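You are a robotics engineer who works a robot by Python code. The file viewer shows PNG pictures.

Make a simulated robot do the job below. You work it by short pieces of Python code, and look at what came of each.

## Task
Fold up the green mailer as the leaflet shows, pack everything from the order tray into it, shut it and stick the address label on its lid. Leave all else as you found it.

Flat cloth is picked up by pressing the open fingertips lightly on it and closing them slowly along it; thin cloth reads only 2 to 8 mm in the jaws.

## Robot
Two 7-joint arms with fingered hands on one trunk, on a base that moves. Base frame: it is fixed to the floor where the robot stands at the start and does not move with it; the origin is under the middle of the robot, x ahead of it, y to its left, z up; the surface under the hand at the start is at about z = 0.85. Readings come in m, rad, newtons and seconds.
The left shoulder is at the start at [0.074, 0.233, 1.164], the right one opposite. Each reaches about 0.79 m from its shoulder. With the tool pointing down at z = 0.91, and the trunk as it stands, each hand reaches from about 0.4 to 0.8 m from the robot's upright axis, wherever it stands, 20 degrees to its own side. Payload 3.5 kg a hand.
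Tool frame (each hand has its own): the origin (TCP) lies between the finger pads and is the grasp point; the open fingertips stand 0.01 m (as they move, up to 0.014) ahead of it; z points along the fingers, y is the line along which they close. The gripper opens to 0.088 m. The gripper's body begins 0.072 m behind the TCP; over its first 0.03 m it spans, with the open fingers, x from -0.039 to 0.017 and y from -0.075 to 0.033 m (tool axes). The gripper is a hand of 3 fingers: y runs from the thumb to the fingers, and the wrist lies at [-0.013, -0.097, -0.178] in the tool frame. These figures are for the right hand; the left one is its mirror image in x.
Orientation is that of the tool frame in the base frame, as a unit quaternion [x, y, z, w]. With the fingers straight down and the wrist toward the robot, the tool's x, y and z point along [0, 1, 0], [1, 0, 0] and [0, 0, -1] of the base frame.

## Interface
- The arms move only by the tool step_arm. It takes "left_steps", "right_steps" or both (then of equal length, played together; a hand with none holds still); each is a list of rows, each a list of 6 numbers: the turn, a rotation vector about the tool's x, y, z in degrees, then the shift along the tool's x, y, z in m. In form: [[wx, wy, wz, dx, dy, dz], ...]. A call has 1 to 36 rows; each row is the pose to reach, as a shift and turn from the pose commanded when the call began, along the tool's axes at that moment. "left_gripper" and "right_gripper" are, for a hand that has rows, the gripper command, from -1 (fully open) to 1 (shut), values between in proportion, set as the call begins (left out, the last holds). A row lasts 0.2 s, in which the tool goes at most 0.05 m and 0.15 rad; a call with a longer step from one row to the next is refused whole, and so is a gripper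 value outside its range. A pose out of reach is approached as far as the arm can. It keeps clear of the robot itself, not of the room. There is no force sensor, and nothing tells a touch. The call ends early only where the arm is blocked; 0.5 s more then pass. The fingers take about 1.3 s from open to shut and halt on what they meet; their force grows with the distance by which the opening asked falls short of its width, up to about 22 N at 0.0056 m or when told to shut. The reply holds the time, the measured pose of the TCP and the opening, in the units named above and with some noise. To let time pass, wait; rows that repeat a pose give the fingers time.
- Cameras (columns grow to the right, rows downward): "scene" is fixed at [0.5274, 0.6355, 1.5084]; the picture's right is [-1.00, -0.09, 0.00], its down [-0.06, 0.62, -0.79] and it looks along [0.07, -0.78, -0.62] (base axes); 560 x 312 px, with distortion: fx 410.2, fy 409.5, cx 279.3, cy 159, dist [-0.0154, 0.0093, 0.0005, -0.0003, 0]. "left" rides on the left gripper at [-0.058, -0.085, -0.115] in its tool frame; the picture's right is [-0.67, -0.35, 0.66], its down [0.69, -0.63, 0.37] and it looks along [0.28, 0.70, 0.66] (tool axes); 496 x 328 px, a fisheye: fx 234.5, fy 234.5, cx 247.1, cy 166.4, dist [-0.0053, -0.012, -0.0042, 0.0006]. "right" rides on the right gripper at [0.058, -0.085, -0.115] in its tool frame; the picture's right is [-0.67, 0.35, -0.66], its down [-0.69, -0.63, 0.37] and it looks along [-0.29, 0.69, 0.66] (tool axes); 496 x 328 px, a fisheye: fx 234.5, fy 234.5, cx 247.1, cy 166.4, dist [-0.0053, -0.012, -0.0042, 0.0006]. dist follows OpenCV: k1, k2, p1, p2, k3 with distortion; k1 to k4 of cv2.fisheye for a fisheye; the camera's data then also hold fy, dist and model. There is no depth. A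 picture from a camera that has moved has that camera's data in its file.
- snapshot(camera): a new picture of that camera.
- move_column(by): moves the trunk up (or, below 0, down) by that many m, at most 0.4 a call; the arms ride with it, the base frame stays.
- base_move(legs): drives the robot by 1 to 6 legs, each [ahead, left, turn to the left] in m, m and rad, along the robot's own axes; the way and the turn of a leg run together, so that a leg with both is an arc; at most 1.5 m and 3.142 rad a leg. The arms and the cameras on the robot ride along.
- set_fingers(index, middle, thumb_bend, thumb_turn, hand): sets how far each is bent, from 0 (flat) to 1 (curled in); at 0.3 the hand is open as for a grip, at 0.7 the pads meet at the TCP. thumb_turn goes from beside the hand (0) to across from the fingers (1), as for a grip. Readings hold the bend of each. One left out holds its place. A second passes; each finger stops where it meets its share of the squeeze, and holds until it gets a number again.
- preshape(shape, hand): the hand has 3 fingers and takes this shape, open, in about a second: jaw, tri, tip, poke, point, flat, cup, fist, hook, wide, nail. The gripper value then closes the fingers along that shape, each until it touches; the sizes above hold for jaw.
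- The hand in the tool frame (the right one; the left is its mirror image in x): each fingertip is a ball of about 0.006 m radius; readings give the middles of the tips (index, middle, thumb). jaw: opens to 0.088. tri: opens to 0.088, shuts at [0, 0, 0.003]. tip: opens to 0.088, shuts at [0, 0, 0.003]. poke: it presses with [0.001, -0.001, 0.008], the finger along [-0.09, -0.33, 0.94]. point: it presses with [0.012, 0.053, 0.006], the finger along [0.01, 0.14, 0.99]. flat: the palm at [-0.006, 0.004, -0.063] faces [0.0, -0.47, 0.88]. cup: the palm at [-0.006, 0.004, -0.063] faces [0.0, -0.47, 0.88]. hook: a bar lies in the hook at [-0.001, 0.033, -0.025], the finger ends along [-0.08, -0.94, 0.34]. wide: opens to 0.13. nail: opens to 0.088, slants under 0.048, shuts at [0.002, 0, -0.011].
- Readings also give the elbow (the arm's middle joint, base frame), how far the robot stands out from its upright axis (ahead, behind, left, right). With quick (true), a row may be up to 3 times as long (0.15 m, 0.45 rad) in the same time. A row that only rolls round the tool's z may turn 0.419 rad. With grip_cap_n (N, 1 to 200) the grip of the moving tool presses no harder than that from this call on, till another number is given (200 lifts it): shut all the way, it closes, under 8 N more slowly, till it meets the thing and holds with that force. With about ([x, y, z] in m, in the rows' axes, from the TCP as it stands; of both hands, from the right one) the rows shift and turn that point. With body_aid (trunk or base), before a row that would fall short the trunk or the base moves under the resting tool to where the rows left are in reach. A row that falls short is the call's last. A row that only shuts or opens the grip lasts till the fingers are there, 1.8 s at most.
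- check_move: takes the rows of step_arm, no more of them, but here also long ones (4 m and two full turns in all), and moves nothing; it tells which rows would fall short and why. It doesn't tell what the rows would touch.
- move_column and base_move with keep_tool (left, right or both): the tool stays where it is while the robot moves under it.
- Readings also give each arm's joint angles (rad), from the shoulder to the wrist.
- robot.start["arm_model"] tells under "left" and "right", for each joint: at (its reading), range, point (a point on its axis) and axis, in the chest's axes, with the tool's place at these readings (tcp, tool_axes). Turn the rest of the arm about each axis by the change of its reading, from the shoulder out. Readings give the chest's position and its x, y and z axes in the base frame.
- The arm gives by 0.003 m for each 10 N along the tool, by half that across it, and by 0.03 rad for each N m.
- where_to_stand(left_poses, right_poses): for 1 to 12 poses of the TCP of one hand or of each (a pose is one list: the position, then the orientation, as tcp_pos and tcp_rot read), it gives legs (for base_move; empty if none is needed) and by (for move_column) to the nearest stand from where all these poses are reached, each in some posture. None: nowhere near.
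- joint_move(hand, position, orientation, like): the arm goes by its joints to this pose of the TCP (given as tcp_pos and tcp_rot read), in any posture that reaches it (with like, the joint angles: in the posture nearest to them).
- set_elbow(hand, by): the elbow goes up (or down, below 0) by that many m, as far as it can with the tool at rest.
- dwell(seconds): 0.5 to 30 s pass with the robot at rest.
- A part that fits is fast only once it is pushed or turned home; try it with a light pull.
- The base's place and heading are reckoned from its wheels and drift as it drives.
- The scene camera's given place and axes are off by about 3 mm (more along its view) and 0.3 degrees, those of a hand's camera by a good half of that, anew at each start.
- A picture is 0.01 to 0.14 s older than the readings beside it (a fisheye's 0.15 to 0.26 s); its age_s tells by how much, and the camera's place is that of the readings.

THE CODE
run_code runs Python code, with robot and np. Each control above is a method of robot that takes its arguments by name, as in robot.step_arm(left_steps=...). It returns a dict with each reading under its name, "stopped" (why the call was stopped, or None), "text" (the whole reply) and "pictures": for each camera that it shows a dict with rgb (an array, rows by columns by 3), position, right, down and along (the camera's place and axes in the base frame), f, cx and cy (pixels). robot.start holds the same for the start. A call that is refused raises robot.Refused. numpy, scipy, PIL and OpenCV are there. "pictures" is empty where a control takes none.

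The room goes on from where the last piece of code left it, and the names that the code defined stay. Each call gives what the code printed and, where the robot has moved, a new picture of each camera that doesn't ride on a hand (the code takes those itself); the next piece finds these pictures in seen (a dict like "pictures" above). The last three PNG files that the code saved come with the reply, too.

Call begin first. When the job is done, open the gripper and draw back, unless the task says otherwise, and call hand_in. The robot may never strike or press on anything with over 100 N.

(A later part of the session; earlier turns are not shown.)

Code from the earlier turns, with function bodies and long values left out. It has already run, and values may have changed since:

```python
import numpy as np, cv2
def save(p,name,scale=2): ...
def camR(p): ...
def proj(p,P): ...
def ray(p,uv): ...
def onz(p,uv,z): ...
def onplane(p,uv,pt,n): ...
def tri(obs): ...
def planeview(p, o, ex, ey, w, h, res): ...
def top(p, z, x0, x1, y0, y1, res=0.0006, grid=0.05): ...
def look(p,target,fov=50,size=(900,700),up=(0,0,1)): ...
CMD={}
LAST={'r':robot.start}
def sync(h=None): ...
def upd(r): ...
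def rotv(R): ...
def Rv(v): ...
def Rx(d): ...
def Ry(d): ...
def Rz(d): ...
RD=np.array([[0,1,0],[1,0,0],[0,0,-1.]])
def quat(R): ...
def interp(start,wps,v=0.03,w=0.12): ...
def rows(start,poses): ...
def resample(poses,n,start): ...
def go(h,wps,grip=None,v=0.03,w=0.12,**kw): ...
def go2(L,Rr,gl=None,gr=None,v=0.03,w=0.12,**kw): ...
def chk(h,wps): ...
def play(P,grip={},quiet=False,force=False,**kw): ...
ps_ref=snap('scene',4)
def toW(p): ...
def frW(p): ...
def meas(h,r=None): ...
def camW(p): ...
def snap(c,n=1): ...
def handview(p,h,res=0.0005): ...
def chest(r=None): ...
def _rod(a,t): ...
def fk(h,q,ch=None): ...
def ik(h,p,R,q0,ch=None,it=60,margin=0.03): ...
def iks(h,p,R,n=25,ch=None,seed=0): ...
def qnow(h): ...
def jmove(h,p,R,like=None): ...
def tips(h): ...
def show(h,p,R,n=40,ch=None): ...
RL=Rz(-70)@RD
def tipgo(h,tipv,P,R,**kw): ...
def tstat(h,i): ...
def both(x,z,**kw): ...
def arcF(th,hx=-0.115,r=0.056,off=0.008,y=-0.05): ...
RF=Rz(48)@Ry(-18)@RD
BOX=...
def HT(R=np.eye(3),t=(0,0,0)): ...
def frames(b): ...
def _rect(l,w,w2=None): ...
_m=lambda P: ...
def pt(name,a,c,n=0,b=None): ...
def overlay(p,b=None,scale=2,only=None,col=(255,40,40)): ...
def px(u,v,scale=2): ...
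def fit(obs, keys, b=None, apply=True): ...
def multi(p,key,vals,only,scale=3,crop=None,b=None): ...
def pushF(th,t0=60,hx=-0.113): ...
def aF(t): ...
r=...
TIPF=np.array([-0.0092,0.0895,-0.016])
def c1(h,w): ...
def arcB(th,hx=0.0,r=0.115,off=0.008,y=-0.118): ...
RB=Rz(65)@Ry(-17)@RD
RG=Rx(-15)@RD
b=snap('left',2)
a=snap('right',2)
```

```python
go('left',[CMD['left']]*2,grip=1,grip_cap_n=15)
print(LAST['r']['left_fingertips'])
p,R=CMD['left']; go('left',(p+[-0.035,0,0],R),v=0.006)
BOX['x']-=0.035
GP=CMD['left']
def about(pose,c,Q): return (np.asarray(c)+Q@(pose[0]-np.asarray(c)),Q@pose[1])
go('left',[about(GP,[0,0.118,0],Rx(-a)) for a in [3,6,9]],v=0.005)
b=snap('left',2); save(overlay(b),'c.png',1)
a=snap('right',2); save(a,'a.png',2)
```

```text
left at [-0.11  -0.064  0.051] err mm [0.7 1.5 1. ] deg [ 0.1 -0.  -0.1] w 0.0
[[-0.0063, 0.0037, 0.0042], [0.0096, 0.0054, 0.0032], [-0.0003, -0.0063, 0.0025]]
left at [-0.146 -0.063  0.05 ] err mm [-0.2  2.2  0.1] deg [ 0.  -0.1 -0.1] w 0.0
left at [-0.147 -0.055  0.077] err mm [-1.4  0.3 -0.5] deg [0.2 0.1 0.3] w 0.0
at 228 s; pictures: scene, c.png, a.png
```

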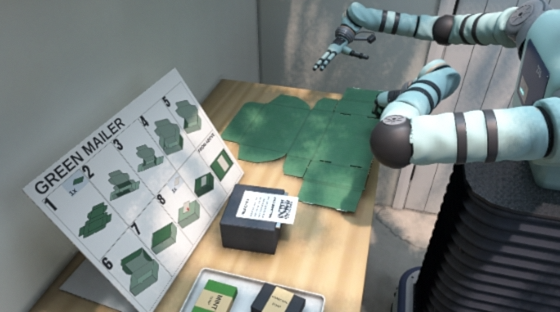

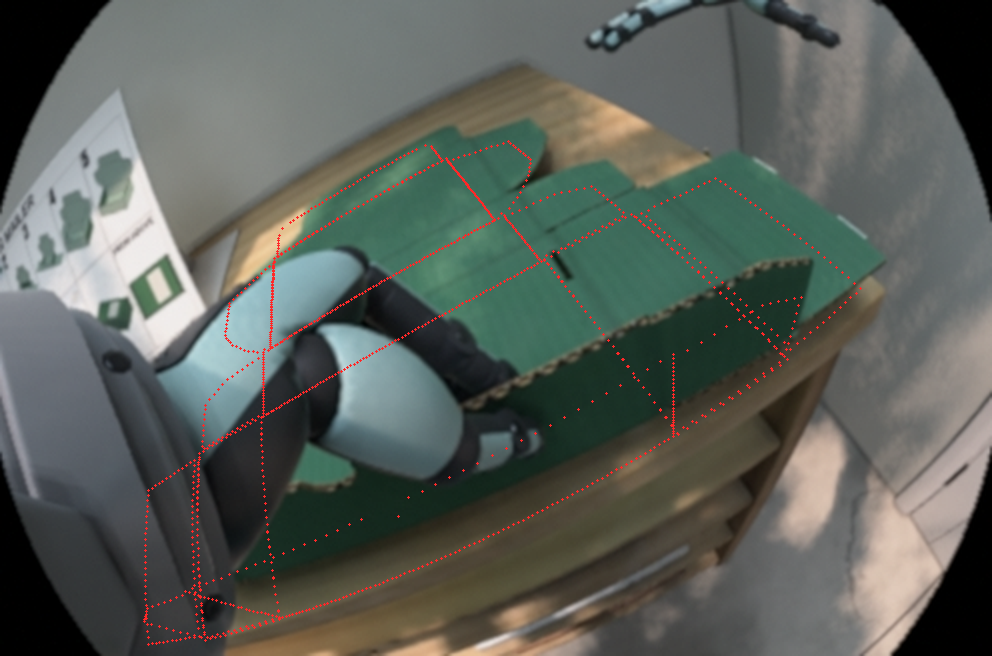

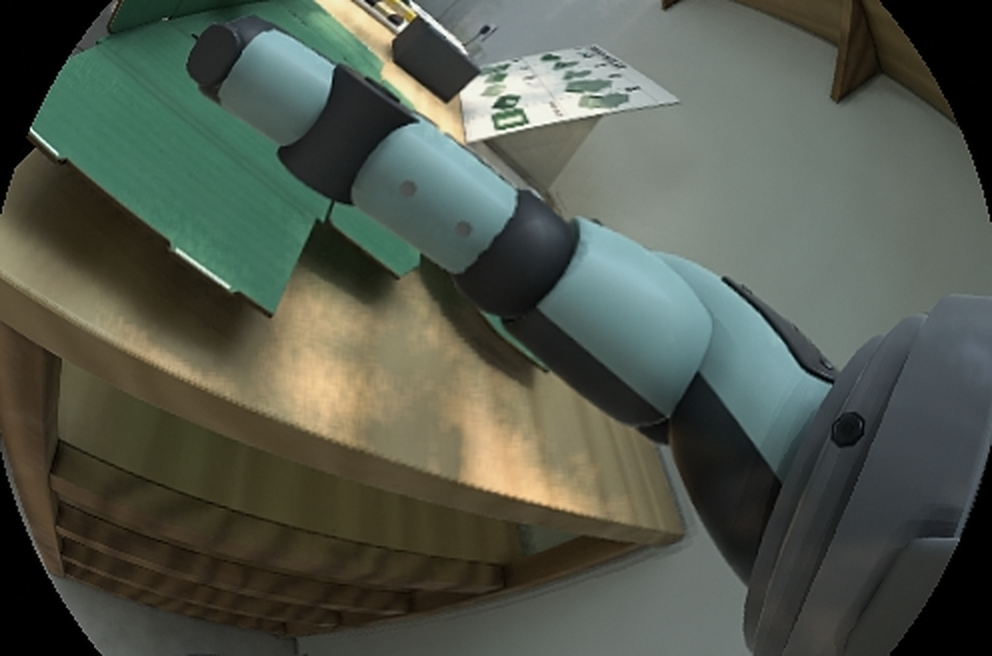

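```python
for k in range(3): r=upd(robot.set_fingers(thumb_bend=1,thumb_turn=1,hand='right'))
print(r['right_fingertips'],r['right_bend']); sync('right')
RB=Rz(63)@Ry(-8)@RD
print(c1('right',[(np.array([0.115,-0.19,0.05])-RB@TIPF,RB),(np.array([0.125,-0.19,0.013])-RB@TIPF,RB),(np.array([0.145,-0.13,0.013])-RB@TIPF,RB)]+[(arcB(t,0.004,0.14,y=-0.125)-RB@TIPF,RB) for t in range(15,151,15)]))
go('right',[(np.array([0.115,-0.2,0.05])-RB@TIPF,RB),(np.array([0.125,-0.195,0.013])-RB@TIPF,RB)],v=0.015)
print(tips('right'))
a=snap('right',2); save(a,'a.png',2)
b=snap('left',2); save(b,'c.png',2)
```

```text
[[0.0099, 0.0809, -0.0213], [-0.0095, 0.0899, -0.0171], [0.0305, 0.0343, -0.0401]] [0.0, 0.0, 1.0, 0.07]
every row is in reach
right at [ 0.077 -0.267 -0.017] err mm [-0.8  0.4 -1.3] deg [ 0.2  0.1 -0. ] w 0.0395
[[ 0.103 -0.194  0.016]
 [ 0.125 -0.195  0.013]
 [ 0.062 -0.227  0.03 ]]
at 233 s; pictures: scene, a.png, c.png
```

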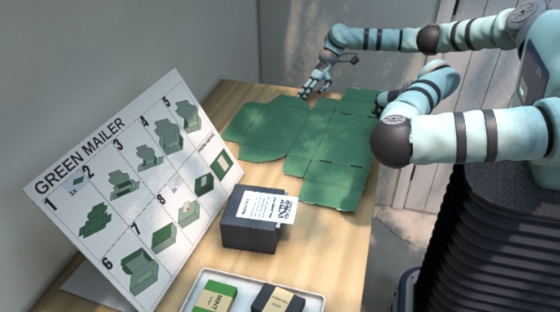

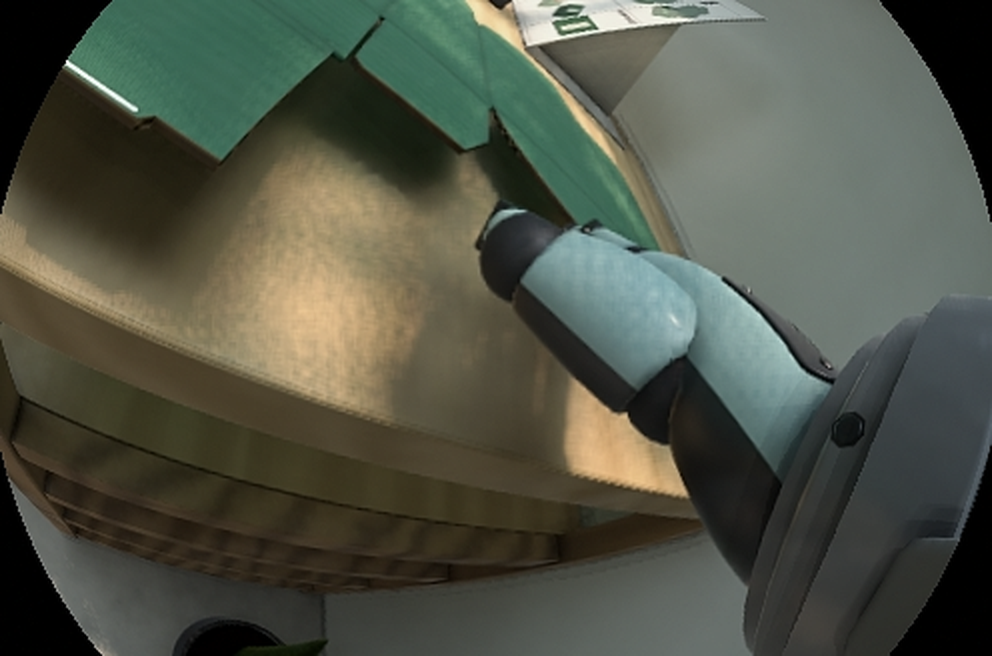

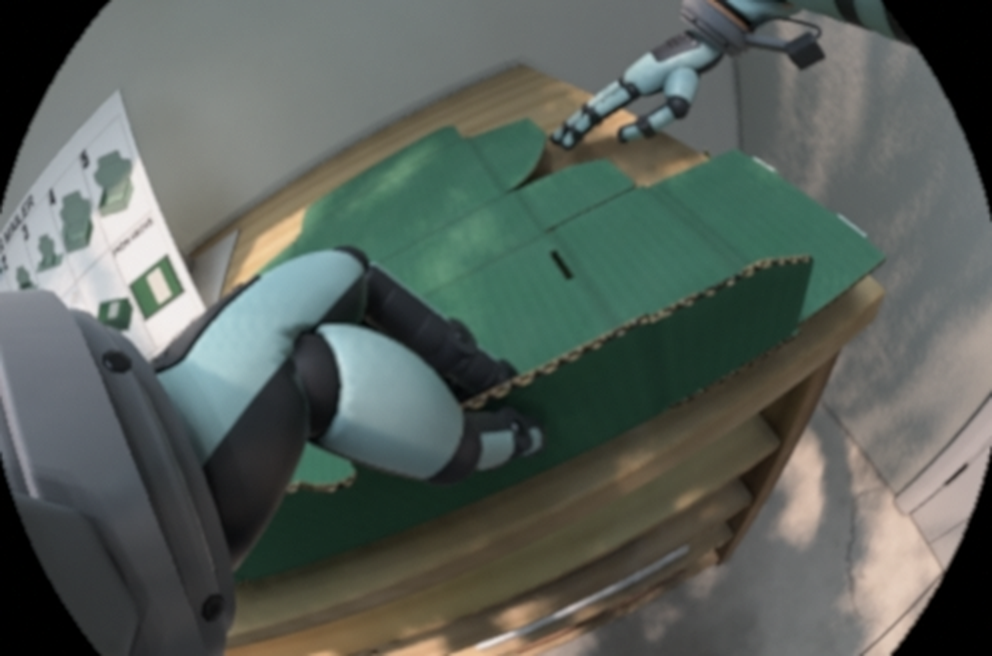

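```python
go('right',[(np.array([0.14,-0.185,0.012])-RB@TIPF,RB),(np.array([0.158,-0.128,0.012])-RB@TIPF,RB)],v=0.01)
print(tips('right'))
b=snap('left',2); save(b,'c.png',2)
go('left',[about(GP,[0,0.118,0],Rx(-a)) for a in [6,3,0.5]],v=0.005)
b=snap('left',2); save(overlay(b),'b.png',1)
```

```text
right at [ 0.111 -0.201 -0.016] err mm [0.7 0.3 0.2] deg [ 0.2  0.1 -0. ] w 0.0394
[[ 0.138 -0.127  0.016]
 [ 0.159 -0.128  0.014]
 [ 0.097 -0.161  0.028]]
left at [-0.145 -0.063  0.051] err mm [ 0.7  2.  -0.9] deg [-0.1  0.1  0.4] w 0.0
at 237 s; pictures: scene, c.png, b.png
```

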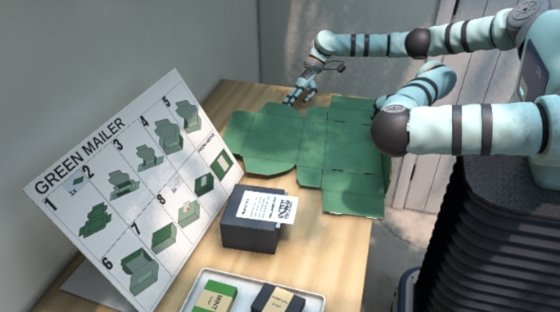

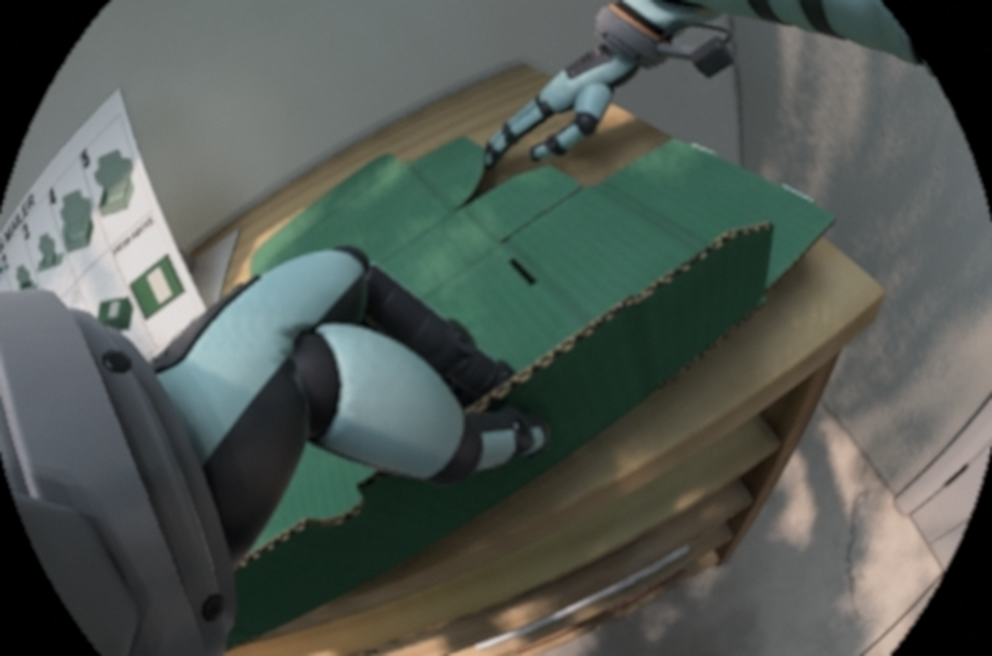

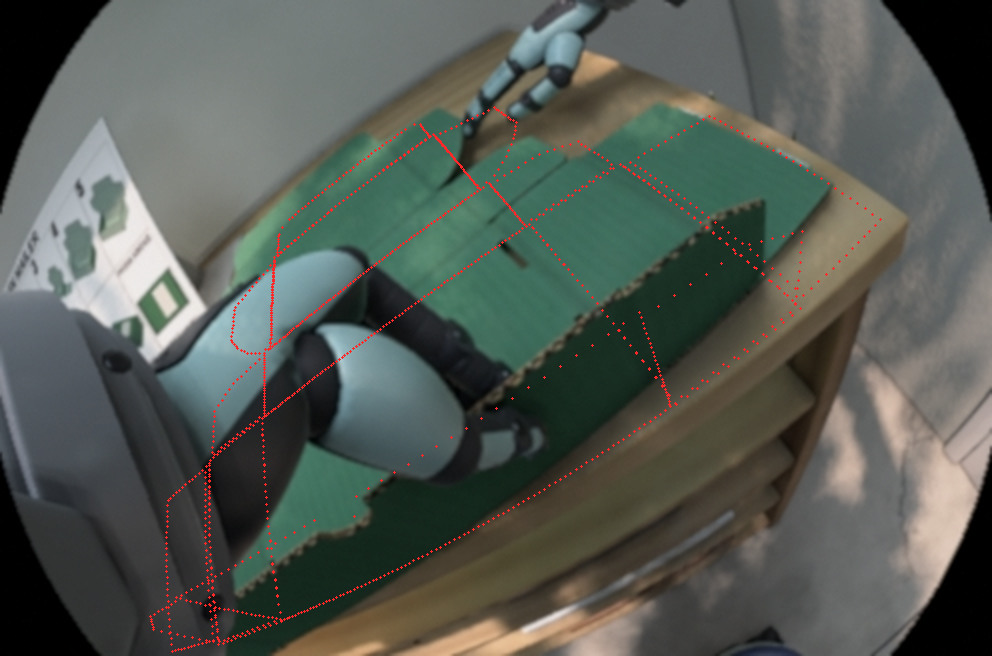

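```python
go('right',[(np.array([0.145,-0.17,0.03])-RB@TIPF,RB),(np.array([0.1,-0.2,0.15])-RB@TIPF,RB)],v=0.015)
go('right',(np.array([-0.02,-0.2,0.18]),Rz(30)@RD))
upd(robot.preshape(shape='jaw',hand='right')); sync('right')
a=snap('right',2); save(top(a,0.002,-0.22,0.38,-0.32,0.36,0.0006),'a.png',1)
c=snap('scene',2); save(top(c,0.002,-0.22,0.38,-0.32,0.36,0.0006),'b.png',1)
d=np.abs(c['rgb'].astype(int)-ps_ref['rgb']).sum(2).clip(0,255).astype(np.uint8); save(d,'c.png',2)
```

```text
right at [ 0.051 -0.273  0.122] err mm [-1.9 -0.3  0.2] deg [ 0.2 -0.  -0. ] w 0.0397
right at [-0.018 -0.201  0.179] err mm [ 1.6 -0.8 -0.5] deg [ 0.  -0.3 -0.3] w 0.0397
at 243 s; pictures: scene, a.png, b.png, c.png
```

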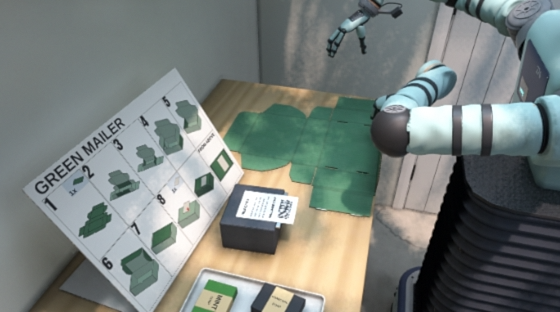

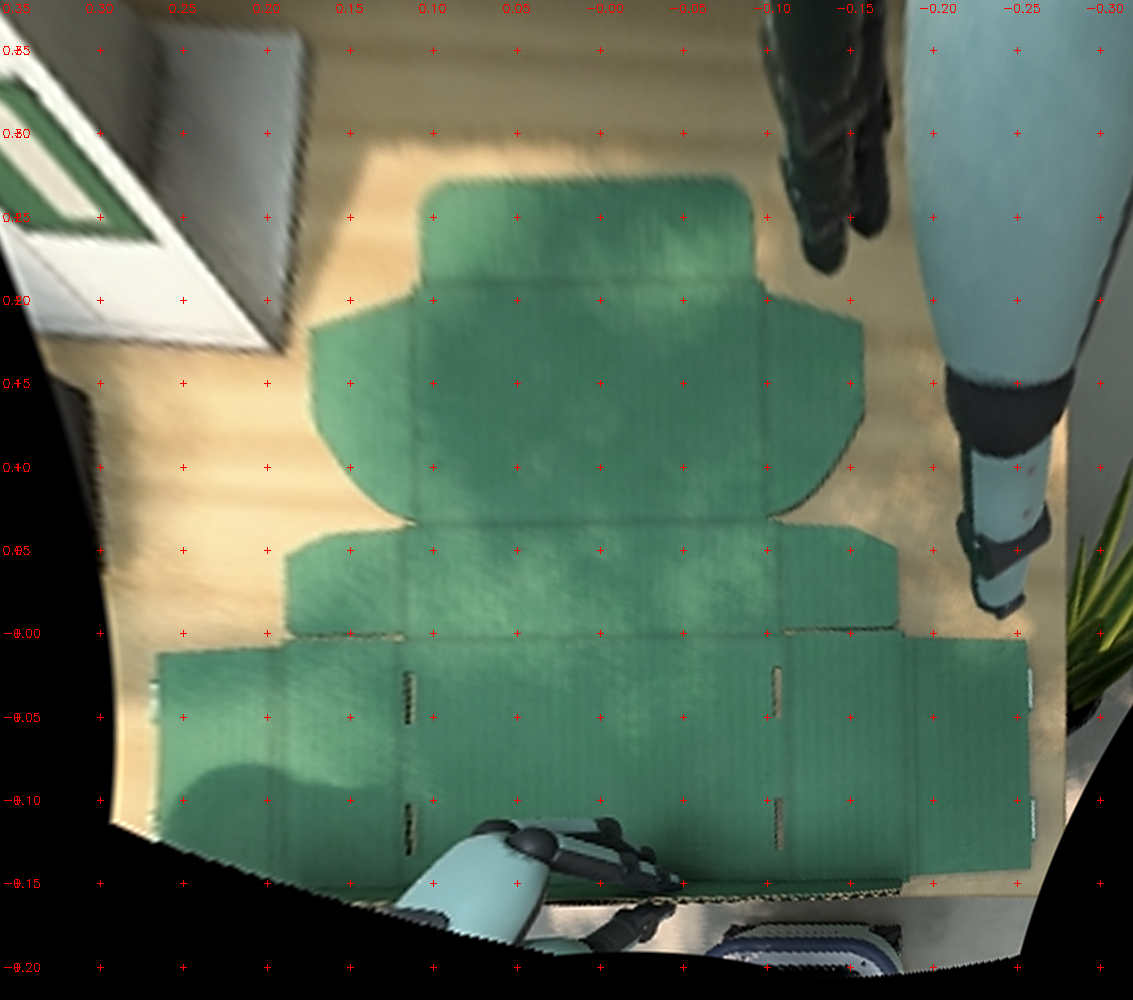

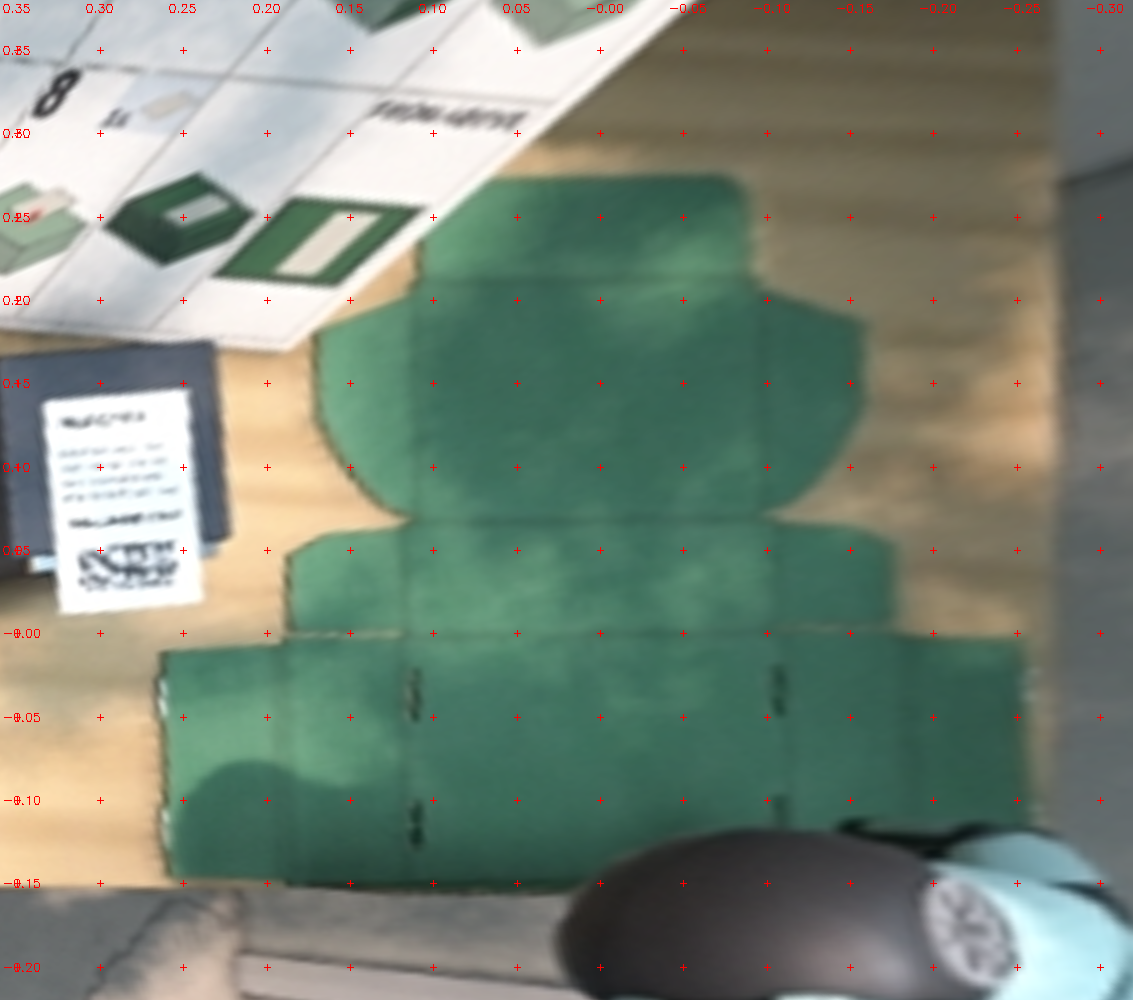

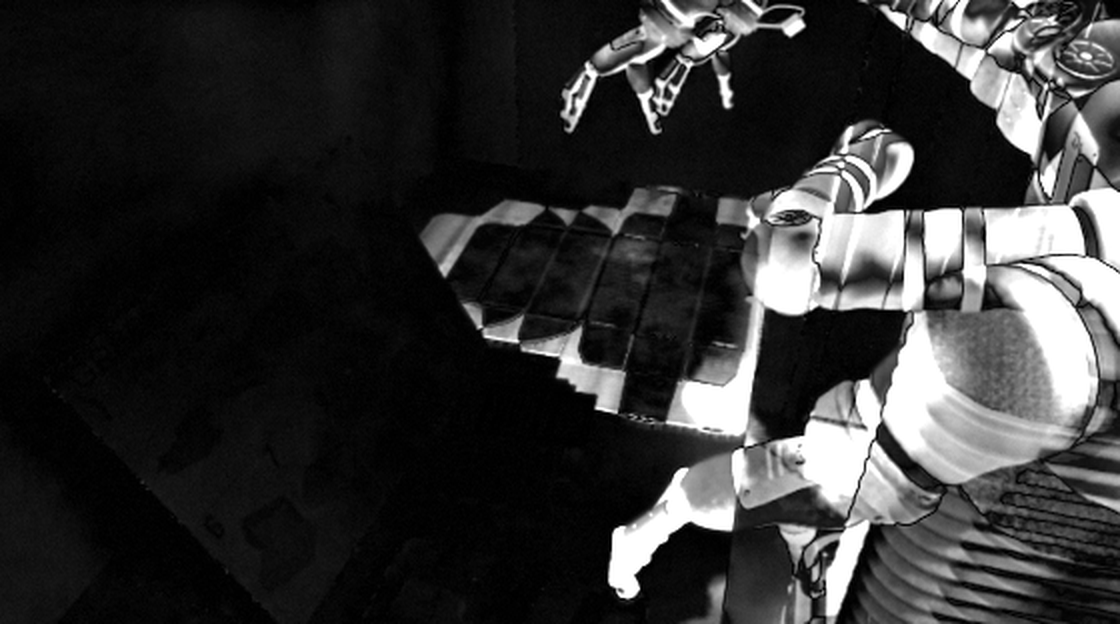

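```python
BOX.update(x=-0.077,y=0.004,yaw=0.7)
go('left',[about(GP,[0,0.118,0],Rx(-a)) for a in [3,6,9,12,15,18]],v=0.006)
a=snap('right',2); save(a,'a.png',2)
b=snap('left',2); save(b,'b.png',2)
c=snap('scene',2); save(c['rgb'][60:230,190:410],'c.png',6)
```

```text
left at [-0.145 -0.038  0.104] err mm [ 0.5  2.2 -0.3] deg [-0.2  0.3  0.2] w 0.0
at 250 s; pictures: scene, a.png, b.png, c.png
```

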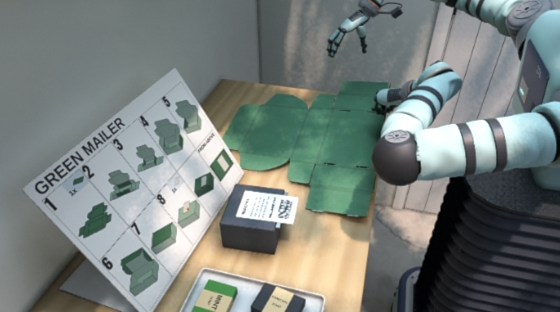

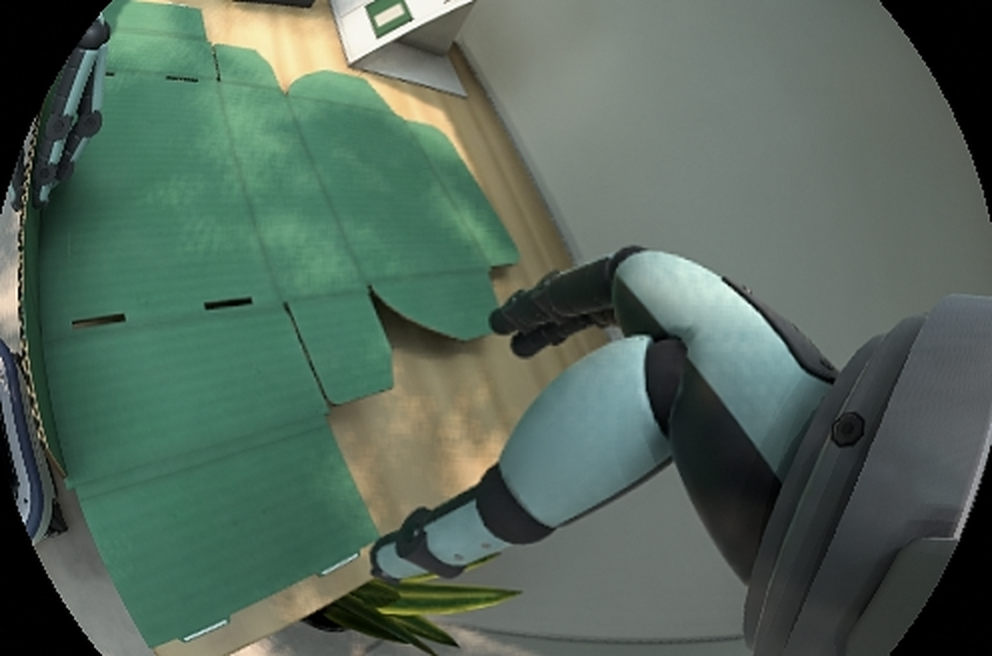

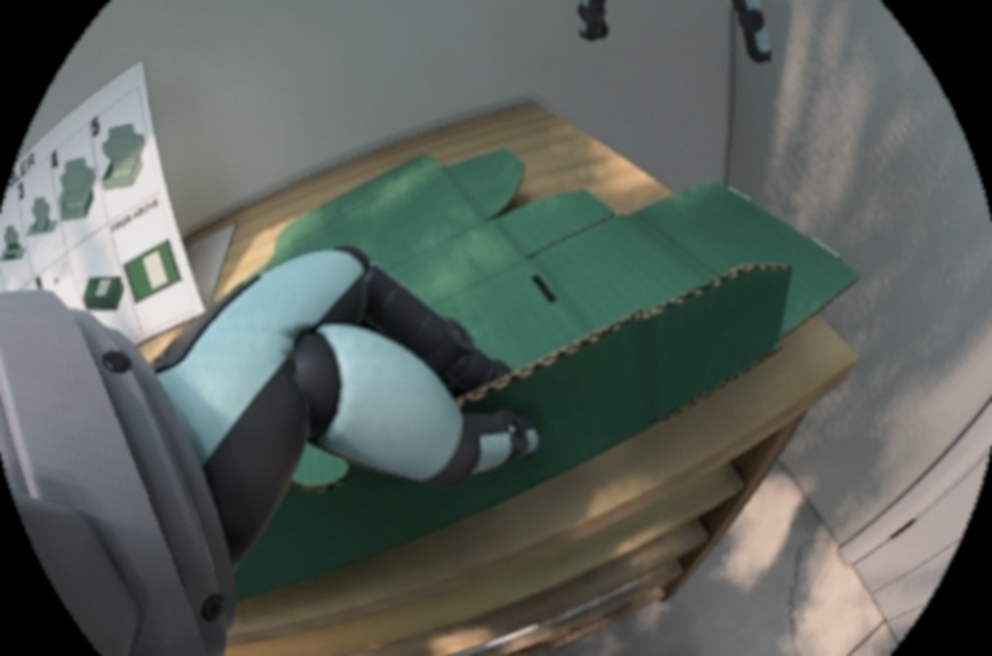

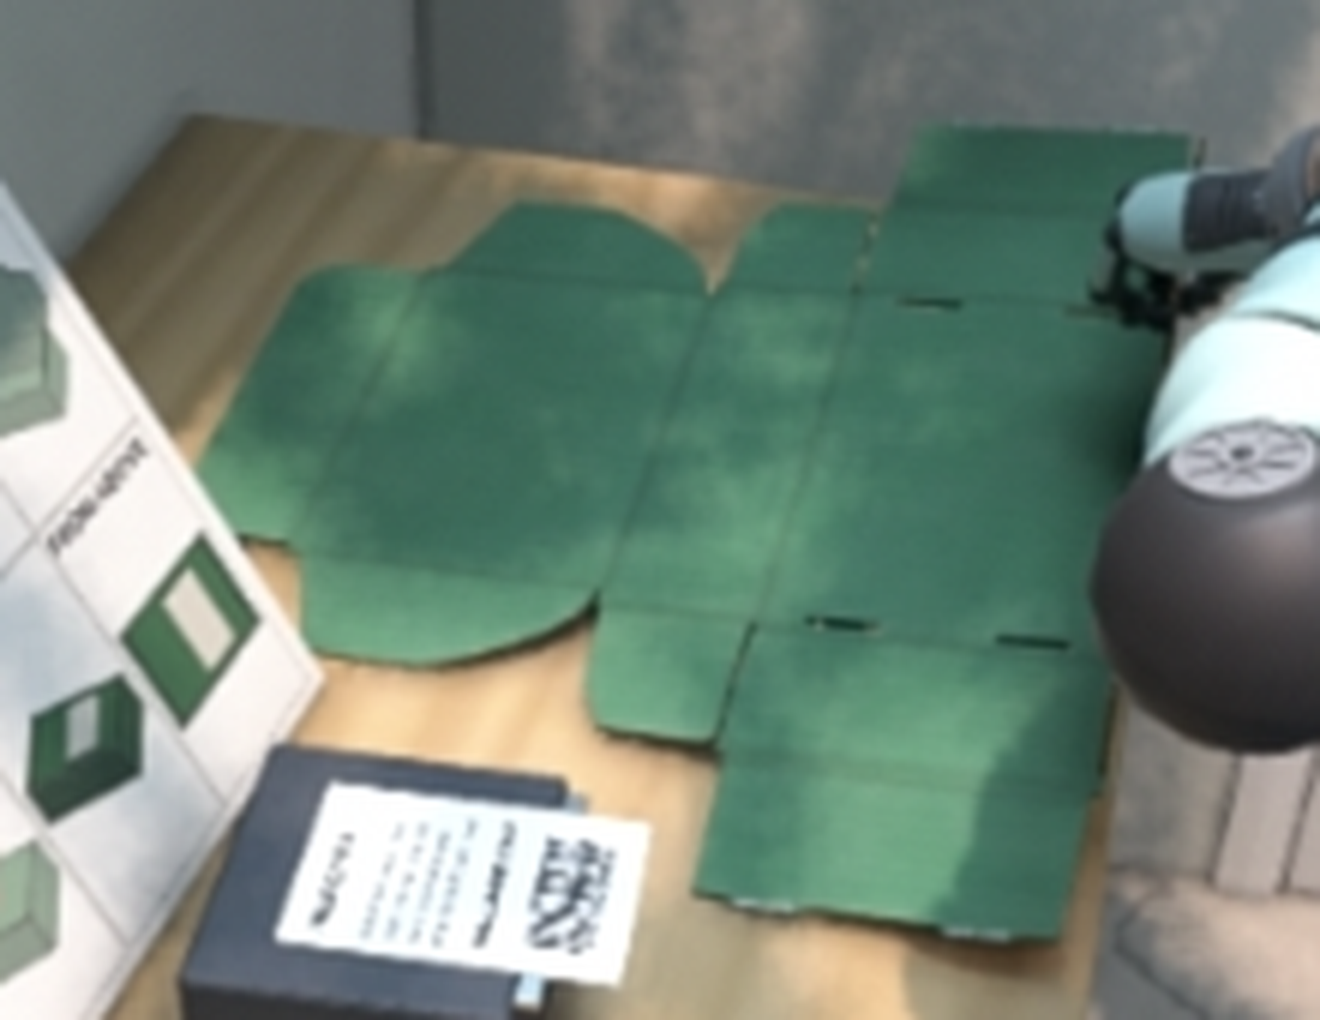

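```python
def sp(u,v,s=6,x0=190,y0=60): return ((u+0.5)/s-0.5+x0,(v+0.5)/s-0.5+y0)
print('wing near',tri([(a,px(465,340)),(b,px(519,157)),(c,sp(612,208))]))
print('wing far',tri([(b,px(504,149)),(c,sp(517,202))]))
print('notch',tri([(a,px(371,287)),(b,px(487,220)),(c,sp(710,294))]))
print('ear',tri([(a,px(392,388)),(b,px(590,193)),(c,sp(775,207))]))
print('flap',tri([(b,px(718,182)),(c,sp(922,125))]))
print('notchL',tri([(a,px(287,94)),(c,sp(601,588))]))
```

```text
wing near (array([ 0.129, -0.15 ,  0.049]), [0.006, 0.0074, 0.0025])
wing far (array([ 0.179, -0.149,  0.044]), [0.0014, 0.0014])
notch (array([ 0.068, -0.094,  0.04 ]), [0.0027, 0.0039, 0.0025])
ear (array([ 0.048, -0.169,  0.048]), [0.002, 0.0018, 0.0012])
flap (array([-0.013, -0.243,  0.066]), [0.0014, 0.0014])
notchL (array([0.069, 0.117, 0.016]), [0.0005, 0.0005])
at 250 s; pictures: none, as the robot has not moved
```

```python
upd(robot.preshape(shape='flat',hand='right'))
for k in range(3): r=upd(robot.set_fingers(index=0,middle=0,thumb_bend=0,thumb_turn=0,hand='right'))
print(r['right_fingertips']); sync('right')
RB=Rz(65)@Ry(-20)@RD
W1=[(np.array([0.13,-0.21,0.13])-RB@TIPF,RB),(np.array([0.15,-0.21,0.03])-RB@TIPF,RB),(np.array([0.155,-0.18,0.016])-RB@TIPF,RB),(np.array([0.165,-0.122,0.016])-RB@TIPF,RB)]
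print(c1('right',W1+[(arcB(t,0.0,0.165,y=-0.122)-RB@TIPF,RB) for t in range(15,151,15)]))
go('right',W1[:2]); sync('right'); go('right',W1[2:],v=0.01)
print(tips('right'))
b=snap('left',2); save(b,'b.png',2)
c=snap('scene',2); save(c['rgb'][60:230,190:410],'c.png',5)
```

```text
[[0.0089, 0.0804, -0.0208], [-0.0093, 0.0902, -0.0174], [0.0898, -0.0368, -0.0745]]
right hand would fall short: row 2 (row 2: the arm is stretched; short by 0.004 m and 0.0 rad; another posture of the arm reaches the last pose; with body_aid the robot looks for a place from which the rows are in reach)
right at [ 0.107 -0.277 -0.013] err mm [-1.5  0.8  2.5] deg [-0.2 -0.1 -0.2] w 0.138
Traceback (most recent call last):
  File "code46", line 8, in <module>
    go('right',W1[:2]); sync('right'); go('right',W1[2:],v=0.01)
                                       ~~^^^^^^^^^^^^^^^^^^^^^^^
  File "code6", line 14, in play
    raise RuntimeError('CHECK: '+t)
RuntimeError: CHECK: right hand would fall short: row 3, 4 (row 3: the arm is stretched; short by 0.01 m and 0.0 rad; another posture of the arm reaches the last pose; with body_aid the robot looks for a place from which the rows are in reach)
right fingertips at the last pose, as now bent (base frame): [[0.611, -0.437, 0.866], [0.632, -0.438, 0.866], [0.471, -0.497, 0.877]]
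at 259 s; pictures: scene
```

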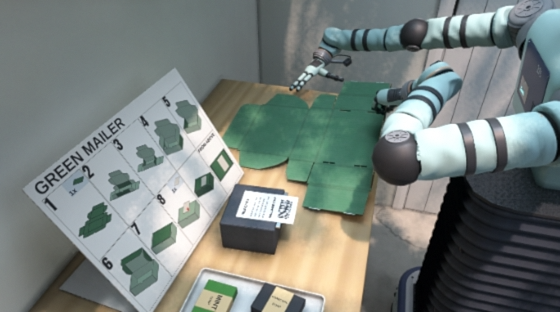

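```python
pl0=meas('left')[0]
r=upd(robot.move_column(by=-0.08,keep_tool='both')); print(r['text'].split('time:')[0],r['stopped'],chest())
upd(robot.dwell(seconds=0.5)); sync(); print(CMD['left'][0]-pl0,qnow('left'),qnow('right'))
print(c1('right',W1[2:]+[(arcB(t,0.0,0.165,y=-0.122)-RB@TIPF,RB) for t in range(15,151,15)]))
go('right',W1[2:],v=0.01)
print(tips('right'))
b=snap('left',2); save(b,'b.png',2)
c=snap('scene',2); save(c['rgb'][60:230,190:410],'c.png',5)
```

```text
None (array([-0.486,  0.042,  0.219]), array([[ 0.97 ,  0.006,  0.244],
       [-0.006,  1.   , -0.003],
       [-0.244,  0.001,  0.97 ]]))
[ 0.001 -0.002  0.001] [ 1.681  0.623 -1.134  2.372  1.412 -1.918  2.875] [ 0.991  0.981 -0.396  1.037  2.384 -1.47  -0.792]
every row is in reach
right at [ 0.123 -0.189 -0.032] err mm [-0.9  0.3 -2.1] deg [ 0.1  0.2 -0.3] w 0.1379
[[ 0.144 -0.123  0.015]
 [ 0.165 -0.122  0.015]
 [ 0.016 -0.206  0.026]]
at 264 s; pictures: scene, b.png, c.png
```

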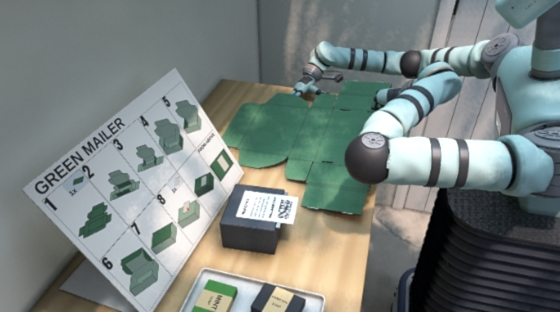

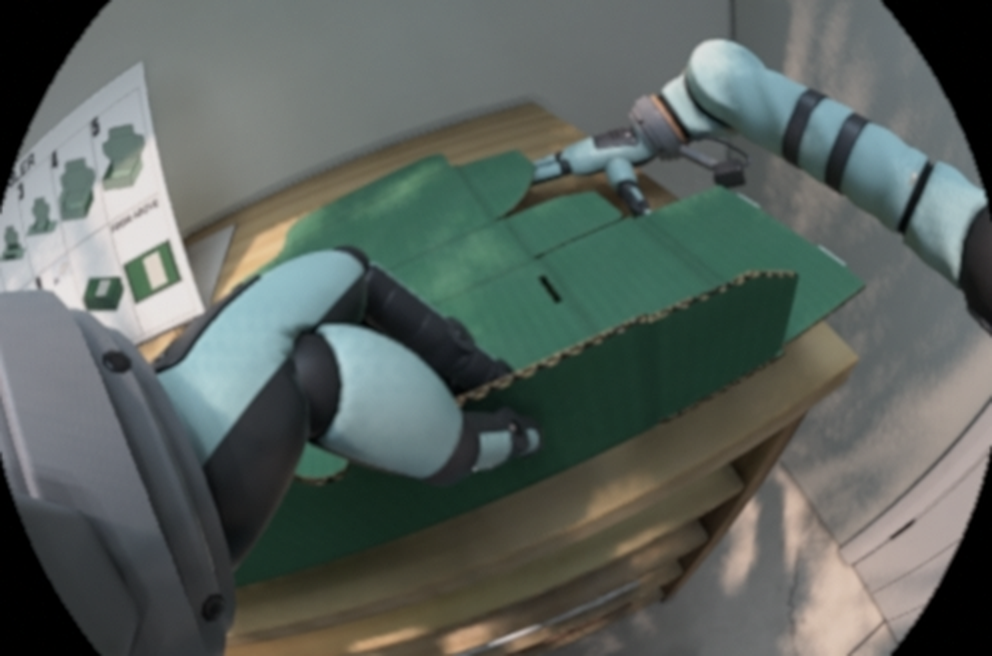

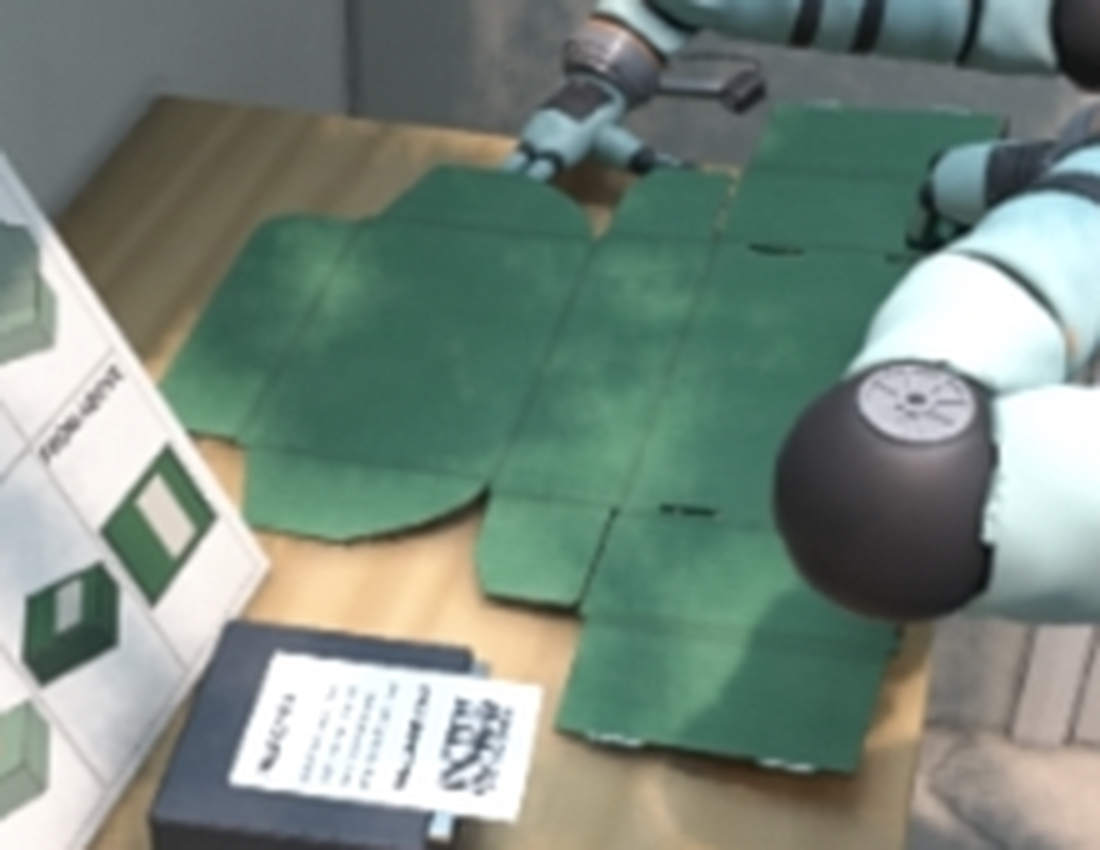

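```python
go('right',(np.array([0.165,-0.114,0.024])-RB@TIPF,RB),v=0.01)
go('left',[about(GP,[0,0.118,0],Rx(-a)) for a in [15,12,9,6,3,1]],v=0.006)
b=snap('left',2); save(overlay(b),'b.png',1)
go('left',[CMD['left']]*2,grip=0.0)
p,R=CMD['left']; go('left',[(p+[0,0.01,0.06],R)],v=0.015)
b=snap('left',2); save(overlay(b),'a.png',1)
print(qnow('left'),toW(LAST['r']['left_elbow']))
TIPFL=TIPF*[-1,1,1]
RH=Rz(-80)@Ry(-12)@RD
print(c1('left',[(np.array([-0.1,0.1,0.14]),Rz(-40)@RD),(np.array([-0.06,0.07,0.06])-RH@TIPFL,RH),(np.array([-0.06,0.07,0.005])-RH@TIPFL,RH)]))
```

```text
right at [ 0.123 -0.182 -0.023] err mm [ 0.1 -0.6 -1.7] deg [ 0.3  0.3 -0.1] w 0.1385
left at [-0.147 -0.063  0.054] err mm [-1.1  1.4  0.6] deg [0.  0.1 0. ] w 0.0
left at [-0.147 -0.063  0.054] err mm [-1.2  1.5  0.5] deg [ 0.1  0.4 -0. ] w 0.0429
left at [-0.148 -0.053  0.113] err mm [-2.2  0.6 -0.4] deg [ 0.1  0.5 -0. ] w 0.0429
[ 1.953  0.501 -1.211  2.182  1.782 -2.059  2.871] [-0.127  0.267  0.284]
every row is in reach
at 271 s; pictures: scene, b.png, a.png
```

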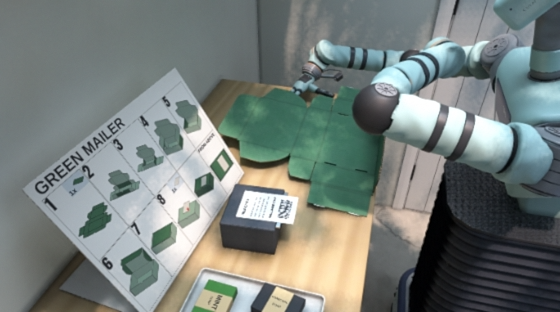

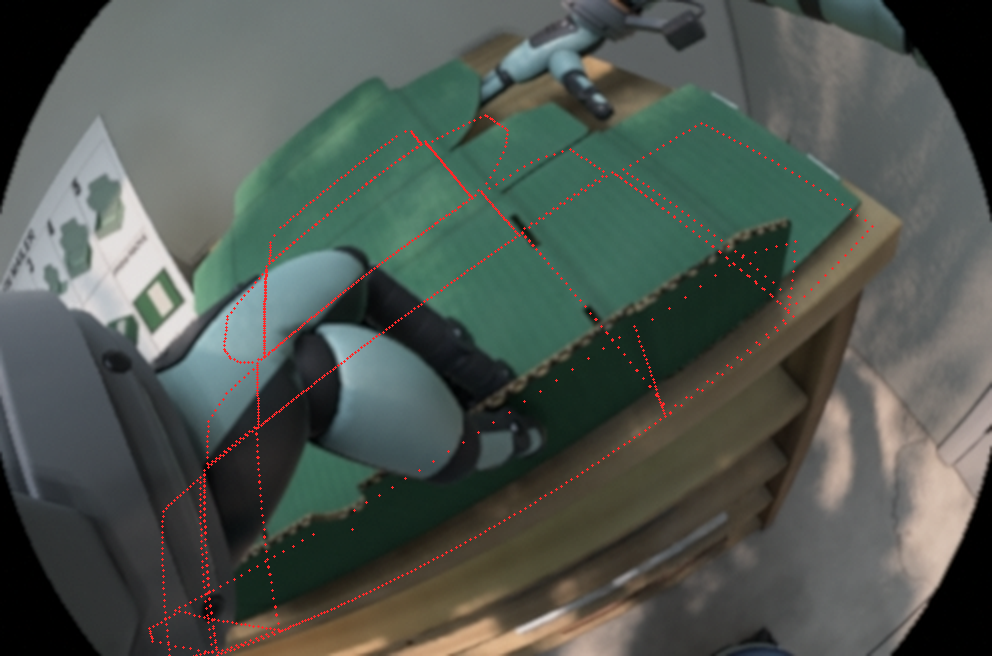

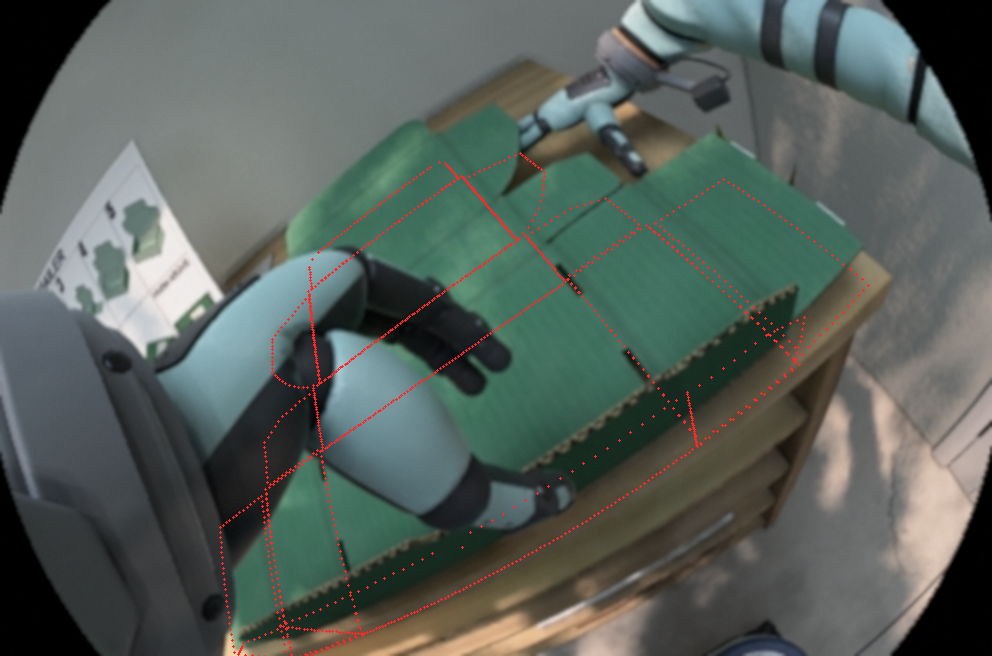

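```python
go('left',[(np.array([-0.1,0.1,0.14]),Rz(-40)@RD)])
upd(robot.preshape(shape='flat',hand='left'))
r=upd(robot.set_fingers(index=0,middle=0,hand='left')); print(r['left_fingertips'])
go('left',[(np.array([-0.06,0.055,0.06])-RH@TIPFL,RH)]); upd(robot.dwell(seconds=0.5)); sync('left')
print(tips('left'),toW(LAST['r']['left_elbow']))
for z in [0.03,0.015,0.009,0.005,0.002]:
    tipgo('left',TIPFL,[-0.06,0.055,z],RH,v=0.008,quiet=True); print(z,tstat('left',1))
b=snap('left',2); save(overlay(b),'a.png',1)
c=snap('scene',2); save(overlay(c,scale=5)[300:1150,950:2050],'c.png',1)
```

```text
left at [-0.1    0.101  0.14 ] err mm [ 0.5  0.8 -0.5] deg [-0.1  0.1  0. ] w 0.0429
[[-0.0093, 0.0815, -0.0204], [0.0094, 0.0893, -0.0161], [-0.0338, 0.0485, -0.0385]]
left at [-0.083  0.139  0.025] err mm [ 0.7  2.9 -1.2] deg [-0.2  0.1 -0.1] w 0.03
[[-0.079  0.063  0.062]
 [-0.059  0.058  0.059]
 [-0.109  0.095  0.073]] [-0.257  0.471  0.049]
0.03 (array([-60.3,  56.2,  30.4]), [0.0094, 0.0893, -0.0161], array([-0.7,  0.9,  0.4]), array([-0.1,  0.3,  0.1]))
0.015 (array([-59.6,  53.9,  15.6]), [0.0094, 0.0893, -0.0161], array([ 0.1, -1.4,  0.5]), array([-0.1,  0.2, -0. ]))
0.009 (array([-58.7,  50.1,  16.8]), [0.0105, 0.0945, -0.0218], array([-0.9, -1.6,  1.1]), array([-0.1,  0.3,  0.1]))
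0.005 (array([-61.4,  52.4,   9.5]), [0.0082, 0.0906, -0.0182], array([-0.7, -2. ,  1.9]), array([-0.2,  0. ,  0.1]))
0.002 (array([-61.6,  52.2,   7.2]), [0.0088, 0.0904, -0.0181], array([-1.5, -2.5,  2.6]), array([-0.3,  0. ,  0.1]))
at 284 s; pictures: scene, a.png, c.png
```

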